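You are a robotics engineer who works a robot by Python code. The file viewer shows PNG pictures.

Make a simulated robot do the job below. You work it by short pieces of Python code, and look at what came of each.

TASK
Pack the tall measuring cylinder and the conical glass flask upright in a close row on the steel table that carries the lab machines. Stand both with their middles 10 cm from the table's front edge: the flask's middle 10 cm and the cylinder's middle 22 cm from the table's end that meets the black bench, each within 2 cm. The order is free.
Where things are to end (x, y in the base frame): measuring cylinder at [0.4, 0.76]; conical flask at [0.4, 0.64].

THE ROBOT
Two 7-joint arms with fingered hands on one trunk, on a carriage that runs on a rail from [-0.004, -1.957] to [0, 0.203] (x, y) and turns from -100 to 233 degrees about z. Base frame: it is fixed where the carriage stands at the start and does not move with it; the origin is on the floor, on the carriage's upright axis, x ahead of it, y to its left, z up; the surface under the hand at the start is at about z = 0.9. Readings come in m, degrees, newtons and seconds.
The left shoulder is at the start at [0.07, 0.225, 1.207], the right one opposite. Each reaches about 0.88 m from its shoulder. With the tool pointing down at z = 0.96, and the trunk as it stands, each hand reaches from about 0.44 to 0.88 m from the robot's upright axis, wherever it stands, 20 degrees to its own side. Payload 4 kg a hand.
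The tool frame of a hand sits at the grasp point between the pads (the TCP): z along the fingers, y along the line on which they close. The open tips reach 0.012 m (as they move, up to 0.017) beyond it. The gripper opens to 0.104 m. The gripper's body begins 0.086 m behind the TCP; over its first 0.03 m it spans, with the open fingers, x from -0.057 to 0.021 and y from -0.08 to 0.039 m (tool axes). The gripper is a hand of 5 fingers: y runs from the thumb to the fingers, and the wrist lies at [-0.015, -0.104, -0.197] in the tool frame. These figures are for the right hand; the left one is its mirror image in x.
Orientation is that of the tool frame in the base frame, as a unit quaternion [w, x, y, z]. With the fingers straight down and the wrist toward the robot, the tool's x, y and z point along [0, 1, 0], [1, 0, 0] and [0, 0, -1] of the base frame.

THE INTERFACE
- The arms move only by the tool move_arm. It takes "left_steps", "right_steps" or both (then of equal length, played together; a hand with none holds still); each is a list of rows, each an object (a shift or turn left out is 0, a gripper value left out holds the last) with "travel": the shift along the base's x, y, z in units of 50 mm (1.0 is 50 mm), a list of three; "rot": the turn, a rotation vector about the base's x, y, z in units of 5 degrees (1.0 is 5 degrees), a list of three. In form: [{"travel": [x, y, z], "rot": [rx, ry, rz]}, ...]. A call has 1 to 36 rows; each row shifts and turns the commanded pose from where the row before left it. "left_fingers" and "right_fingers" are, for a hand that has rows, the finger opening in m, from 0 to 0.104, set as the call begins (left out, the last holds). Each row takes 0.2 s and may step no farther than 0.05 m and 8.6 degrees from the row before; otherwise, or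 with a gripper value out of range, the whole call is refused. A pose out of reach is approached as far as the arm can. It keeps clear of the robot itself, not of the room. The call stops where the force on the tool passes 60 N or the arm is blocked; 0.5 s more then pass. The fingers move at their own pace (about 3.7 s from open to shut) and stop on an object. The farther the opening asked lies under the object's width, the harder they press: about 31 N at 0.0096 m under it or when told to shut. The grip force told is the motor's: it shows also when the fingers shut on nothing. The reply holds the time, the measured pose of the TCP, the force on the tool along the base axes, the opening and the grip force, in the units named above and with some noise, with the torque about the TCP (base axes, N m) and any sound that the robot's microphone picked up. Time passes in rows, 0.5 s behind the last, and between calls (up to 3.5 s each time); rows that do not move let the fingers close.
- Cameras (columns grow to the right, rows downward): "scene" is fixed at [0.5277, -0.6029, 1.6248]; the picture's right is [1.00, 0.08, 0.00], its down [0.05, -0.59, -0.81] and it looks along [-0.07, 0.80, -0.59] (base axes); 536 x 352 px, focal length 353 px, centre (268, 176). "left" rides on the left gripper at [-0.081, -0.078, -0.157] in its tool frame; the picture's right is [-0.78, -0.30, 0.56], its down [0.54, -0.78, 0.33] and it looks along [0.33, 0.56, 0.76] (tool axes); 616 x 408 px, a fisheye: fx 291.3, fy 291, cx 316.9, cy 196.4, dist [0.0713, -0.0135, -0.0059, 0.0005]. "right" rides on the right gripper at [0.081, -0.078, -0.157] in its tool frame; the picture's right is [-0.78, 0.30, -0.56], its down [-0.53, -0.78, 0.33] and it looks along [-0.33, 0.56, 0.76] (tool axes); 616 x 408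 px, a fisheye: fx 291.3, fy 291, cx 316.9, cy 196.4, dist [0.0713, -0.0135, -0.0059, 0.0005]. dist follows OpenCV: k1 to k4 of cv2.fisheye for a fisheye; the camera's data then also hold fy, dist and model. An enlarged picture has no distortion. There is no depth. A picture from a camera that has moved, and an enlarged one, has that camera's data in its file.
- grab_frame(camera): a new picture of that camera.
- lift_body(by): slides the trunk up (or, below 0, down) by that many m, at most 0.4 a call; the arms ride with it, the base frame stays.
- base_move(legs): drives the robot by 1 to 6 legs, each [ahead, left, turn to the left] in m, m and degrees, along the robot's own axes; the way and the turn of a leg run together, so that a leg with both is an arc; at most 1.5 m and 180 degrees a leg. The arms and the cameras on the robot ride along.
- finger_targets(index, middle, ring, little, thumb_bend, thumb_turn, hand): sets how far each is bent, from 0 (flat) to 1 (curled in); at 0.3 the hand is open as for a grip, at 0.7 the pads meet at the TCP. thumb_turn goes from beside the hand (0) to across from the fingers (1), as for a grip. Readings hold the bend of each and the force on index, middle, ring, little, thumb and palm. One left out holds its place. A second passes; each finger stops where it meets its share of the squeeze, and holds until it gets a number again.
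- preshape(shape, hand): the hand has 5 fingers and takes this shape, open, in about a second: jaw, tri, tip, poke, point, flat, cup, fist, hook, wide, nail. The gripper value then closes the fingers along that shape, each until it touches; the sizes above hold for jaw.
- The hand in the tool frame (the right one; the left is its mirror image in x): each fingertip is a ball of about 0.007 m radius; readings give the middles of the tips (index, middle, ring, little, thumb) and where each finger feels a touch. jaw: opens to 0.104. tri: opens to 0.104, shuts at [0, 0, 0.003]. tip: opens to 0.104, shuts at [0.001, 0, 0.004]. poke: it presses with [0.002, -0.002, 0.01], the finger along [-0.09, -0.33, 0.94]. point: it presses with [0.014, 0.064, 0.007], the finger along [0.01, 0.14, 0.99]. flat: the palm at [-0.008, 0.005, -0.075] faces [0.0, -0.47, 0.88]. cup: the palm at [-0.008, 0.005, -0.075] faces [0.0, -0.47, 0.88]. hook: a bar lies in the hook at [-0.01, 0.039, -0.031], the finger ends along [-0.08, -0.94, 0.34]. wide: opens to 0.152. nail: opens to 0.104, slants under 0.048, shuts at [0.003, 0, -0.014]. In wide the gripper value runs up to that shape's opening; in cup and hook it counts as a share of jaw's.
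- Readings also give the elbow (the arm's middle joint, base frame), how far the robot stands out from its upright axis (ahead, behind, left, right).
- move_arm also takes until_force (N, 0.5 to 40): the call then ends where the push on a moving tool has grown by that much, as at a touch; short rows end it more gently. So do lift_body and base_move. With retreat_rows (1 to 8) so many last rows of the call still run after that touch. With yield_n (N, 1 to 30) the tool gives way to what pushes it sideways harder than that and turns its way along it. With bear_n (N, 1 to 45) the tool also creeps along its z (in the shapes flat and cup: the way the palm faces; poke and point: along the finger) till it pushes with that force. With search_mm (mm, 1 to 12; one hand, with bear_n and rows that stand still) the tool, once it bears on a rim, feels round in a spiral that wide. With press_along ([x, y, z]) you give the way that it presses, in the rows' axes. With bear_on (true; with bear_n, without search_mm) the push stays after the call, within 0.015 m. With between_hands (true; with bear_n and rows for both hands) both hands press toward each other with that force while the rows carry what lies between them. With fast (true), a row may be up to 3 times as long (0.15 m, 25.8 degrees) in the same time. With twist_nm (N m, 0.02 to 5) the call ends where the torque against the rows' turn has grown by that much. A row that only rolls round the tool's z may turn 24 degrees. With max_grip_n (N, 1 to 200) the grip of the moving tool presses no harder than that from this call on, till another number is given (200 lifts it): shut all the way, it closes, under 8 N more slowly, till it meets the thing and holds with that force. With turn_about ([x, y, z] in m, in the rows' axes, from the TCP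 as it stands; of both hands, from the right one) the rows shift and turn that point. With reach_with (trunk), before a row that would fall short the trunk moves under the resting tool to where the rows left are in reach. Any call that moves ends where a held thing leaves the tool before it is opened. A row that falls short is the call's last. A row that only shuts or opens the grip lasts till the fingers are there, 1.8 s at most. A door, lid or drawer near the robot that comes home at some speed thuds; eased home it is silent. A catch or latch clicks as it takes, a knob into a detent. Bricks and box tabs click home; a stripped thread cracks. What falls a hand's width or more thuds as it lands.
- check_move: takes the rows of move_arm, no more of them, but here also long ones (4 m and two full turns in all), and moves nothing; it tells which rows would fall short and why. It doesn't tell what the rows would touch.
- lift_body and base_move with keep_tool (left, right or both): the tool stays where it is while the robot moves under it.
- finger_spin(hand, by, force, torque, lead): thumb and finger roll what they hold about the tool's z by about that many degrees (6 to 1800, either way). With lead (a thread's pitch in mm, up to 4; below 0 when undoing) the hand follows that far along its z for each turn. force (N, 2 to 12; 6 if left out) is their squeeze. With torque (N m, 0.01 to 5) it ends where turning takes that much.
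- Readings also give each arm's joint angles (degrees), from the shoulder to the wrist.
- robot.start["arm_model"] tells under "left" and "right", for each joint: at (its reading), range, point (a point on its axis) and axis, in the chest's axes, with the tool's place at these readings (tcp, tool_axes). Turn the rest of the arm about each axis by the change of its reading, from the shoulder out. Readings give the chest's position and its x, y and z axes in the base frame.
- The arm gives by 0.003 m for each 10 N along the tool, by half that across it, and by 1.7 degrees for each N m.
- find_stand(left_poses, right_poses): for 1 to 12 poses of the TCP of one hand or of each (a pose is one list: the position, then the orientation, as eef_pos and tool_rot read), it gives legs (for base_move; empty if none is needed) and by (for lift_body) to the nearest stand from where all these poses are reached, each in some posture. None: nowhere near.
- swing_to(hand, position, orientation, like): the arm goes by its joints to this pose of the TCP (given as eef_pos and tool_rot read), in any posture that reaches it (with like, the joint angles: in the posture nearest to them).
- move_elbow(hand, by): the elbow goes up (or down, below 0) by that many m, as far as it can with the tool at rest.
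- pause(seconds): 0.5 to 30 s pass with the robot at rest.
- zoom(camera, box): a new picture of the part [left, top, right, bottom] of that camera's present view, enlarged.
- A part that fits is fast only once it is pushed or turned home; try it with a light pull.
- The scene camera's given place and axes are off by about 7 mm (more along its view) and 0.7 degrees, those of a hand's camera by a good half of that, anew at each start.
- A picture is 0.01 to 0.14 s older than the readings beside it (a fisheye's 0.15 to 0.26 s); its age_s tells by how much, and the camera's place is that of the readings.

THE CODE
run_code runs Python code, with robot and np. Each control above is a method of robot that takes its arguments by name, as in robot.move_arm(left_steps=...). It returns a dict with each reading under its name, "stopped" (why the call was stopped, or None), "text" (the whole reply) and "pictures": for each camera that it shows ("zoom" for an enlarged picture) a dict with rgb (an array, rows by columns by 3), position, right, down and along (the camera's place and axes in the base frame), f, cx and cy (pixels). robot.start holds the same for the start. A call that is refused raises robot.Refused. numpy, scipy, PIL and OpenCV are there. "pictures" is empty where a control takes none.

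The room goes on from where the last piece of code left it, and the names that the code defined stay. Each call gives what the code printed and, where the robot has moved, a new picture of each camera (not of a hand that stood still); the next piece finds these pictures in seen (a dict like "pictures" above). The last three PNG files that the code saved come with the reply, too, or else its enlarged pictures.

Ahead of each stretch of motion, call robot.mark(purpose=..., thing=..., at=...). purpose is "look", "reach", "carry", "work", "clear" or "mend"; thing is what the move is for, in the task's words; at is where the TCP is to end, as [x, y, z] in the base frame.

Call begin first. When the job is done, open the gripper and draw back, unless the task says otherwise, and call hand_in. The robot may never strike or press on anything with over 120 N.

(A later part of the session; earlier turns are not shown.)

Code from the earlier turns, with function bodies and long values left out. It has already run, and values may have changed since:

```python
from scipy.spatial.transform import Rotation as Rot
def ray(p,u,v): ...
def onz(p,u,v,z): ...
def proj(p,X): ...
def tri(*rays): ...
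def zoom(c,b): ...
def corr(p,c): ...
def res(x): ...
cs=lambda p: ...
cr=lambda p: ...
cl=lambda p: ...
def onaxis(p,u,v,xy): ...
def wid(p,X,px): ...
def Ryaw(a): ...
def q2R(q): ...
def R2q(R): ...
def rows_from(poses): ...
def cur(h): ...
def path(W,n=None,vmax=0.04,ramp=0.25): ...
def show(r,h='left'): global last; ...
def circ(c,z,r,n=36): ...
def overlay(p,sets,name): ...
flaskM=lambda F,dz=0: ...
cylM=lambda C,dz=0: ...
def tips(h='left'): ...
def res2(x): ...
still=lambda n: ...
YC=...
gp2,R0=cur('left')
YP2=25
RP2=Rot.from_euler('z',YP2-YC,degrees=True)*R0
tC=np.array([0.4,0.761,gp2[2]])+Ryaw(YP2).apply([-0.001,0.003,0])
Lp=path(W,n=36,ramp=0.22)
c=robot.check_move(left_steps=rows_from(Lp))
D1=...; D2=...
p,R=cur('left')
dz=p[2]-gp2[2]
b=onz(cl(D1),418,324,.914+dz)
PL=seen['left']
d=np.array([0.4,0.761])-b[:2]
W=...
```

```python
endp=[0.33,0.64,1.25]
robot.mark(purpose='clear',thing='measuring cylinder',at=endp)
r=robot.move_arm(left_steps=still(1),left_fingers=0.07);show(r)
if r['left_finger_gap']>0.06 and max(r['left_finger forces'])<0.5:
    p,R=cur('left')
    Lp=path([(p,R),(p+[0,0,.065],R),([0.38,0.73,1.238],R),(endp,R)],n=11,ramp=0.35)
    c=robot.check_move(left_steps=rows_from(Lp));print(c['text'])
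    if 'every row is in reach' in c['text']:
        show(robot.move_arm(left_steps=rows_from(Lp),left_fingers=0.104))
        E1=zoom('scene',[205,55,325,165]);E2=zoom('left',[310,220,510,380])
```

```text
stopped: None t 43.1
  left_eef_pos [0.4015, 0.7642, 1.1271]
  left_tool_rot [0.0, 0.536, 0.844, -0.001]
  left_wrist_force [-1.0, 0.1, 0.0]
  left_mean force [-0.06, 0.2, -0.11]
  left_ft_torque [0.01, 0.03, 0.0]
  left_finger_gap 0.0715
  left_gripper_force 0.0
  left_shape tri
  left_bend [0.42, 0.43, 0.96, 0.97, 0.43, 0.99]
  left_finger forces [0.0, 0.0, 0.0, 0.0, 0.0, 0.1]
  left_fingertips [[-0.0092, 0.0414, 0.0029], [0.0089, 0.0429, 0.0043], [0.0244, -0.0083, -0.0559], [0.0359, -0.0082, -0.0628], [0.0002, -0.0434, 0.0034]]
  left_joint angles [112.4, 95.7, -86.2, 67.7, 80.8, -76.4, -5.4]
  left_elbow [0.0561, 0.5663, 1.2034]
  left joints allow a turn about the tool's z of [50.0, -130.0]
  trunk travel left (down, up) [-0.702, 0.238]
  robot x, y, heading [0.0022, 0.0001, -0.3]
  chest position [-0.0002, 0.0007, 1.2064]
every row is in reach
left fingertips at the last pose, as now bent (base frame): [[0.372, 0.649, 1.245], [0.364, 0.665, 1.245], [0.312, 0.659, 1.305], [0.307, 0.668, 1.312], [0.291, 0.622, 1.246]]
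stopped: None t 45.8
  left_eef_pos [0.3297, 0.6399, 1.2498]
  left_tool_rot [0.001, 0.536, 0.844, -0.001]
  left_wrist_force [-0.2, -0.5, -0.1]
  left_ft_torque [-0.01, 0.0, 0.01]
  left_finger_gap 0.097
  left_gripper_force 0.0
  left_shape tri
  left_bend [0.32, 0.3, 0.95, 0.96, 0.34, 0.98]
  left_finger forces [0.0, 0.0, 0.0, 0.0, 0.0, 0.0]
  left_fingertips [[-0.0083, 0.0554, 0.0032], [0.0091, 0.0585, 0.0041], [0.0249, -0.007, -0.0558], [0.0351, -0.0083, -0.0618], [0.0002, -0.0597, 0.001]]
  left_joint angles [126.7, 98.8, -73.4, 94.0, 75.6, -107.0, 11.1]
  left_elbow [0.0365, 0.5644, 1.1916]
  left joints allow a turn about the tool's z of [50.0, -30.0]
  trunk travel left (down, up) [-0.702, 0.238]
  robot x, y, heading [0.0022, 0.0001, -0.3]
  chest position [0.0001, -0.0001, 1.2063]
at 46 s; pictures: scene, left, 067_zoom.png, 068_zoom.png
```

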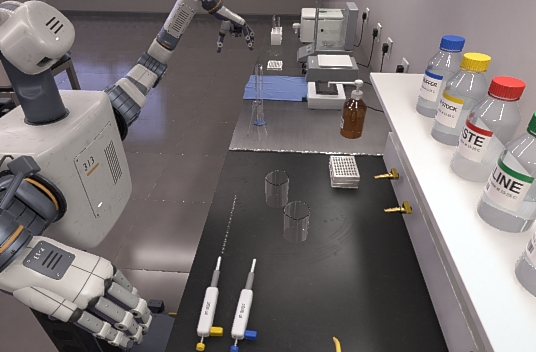

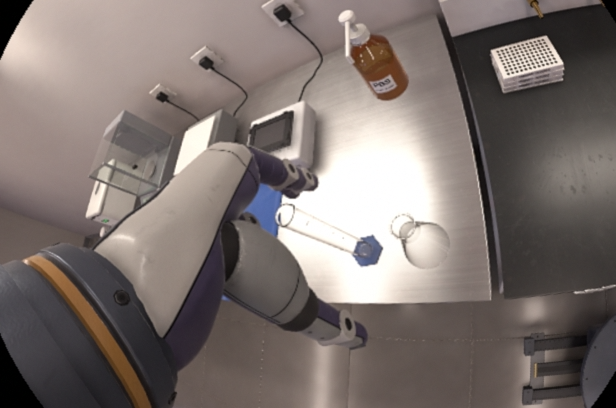

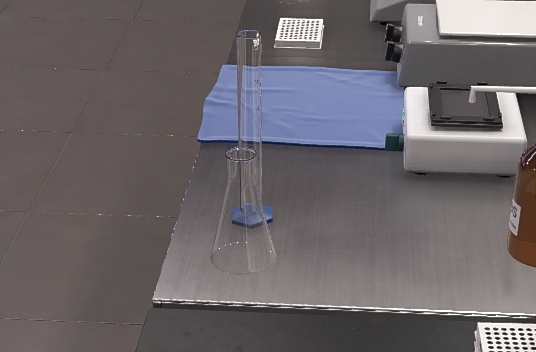

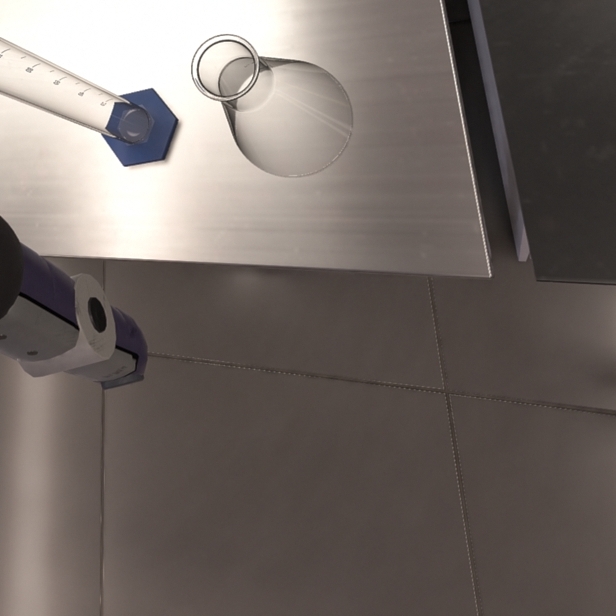

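```python
k=onz(cl(E2),490,275,.901);f=onz(cl(E2),293,118,.905);ft=onz(cl(E2),225,67,1.048);c_=onz(cl(E2),133,123,.914);ct=onz(cl(seen['left']),285,215,1.152)
print('corner',k,'\nflask',f,ft,f-k,'\ncyl',c_,ct,c_-k)
print(onz(cs(E1),243,257,.905),onz(cs(E1),252,212,.914),onz(cs(E1),153,299,.901))
```

```text
corner [0.3008 0.5462 0.901 ] 
flask [0.3985 0.6464 0.905 ] [0.3987 0.6475 1.048 ] [0.0977 0.1002 0.004 ] 
cyl [0.4007 0.7653 0.914 ] [0.3993 0.7627 1.152 ] [0.0999 0.2191 0.013 ]
[0.396  0.6473 0.905 ] [0.3974 0.7537 0.914 ] [0.2979 0.543  0.901 ]
at 46 s; pictures: none, as the robot has not moved
```

Request:
hand_in()

```text
Handed in.
```

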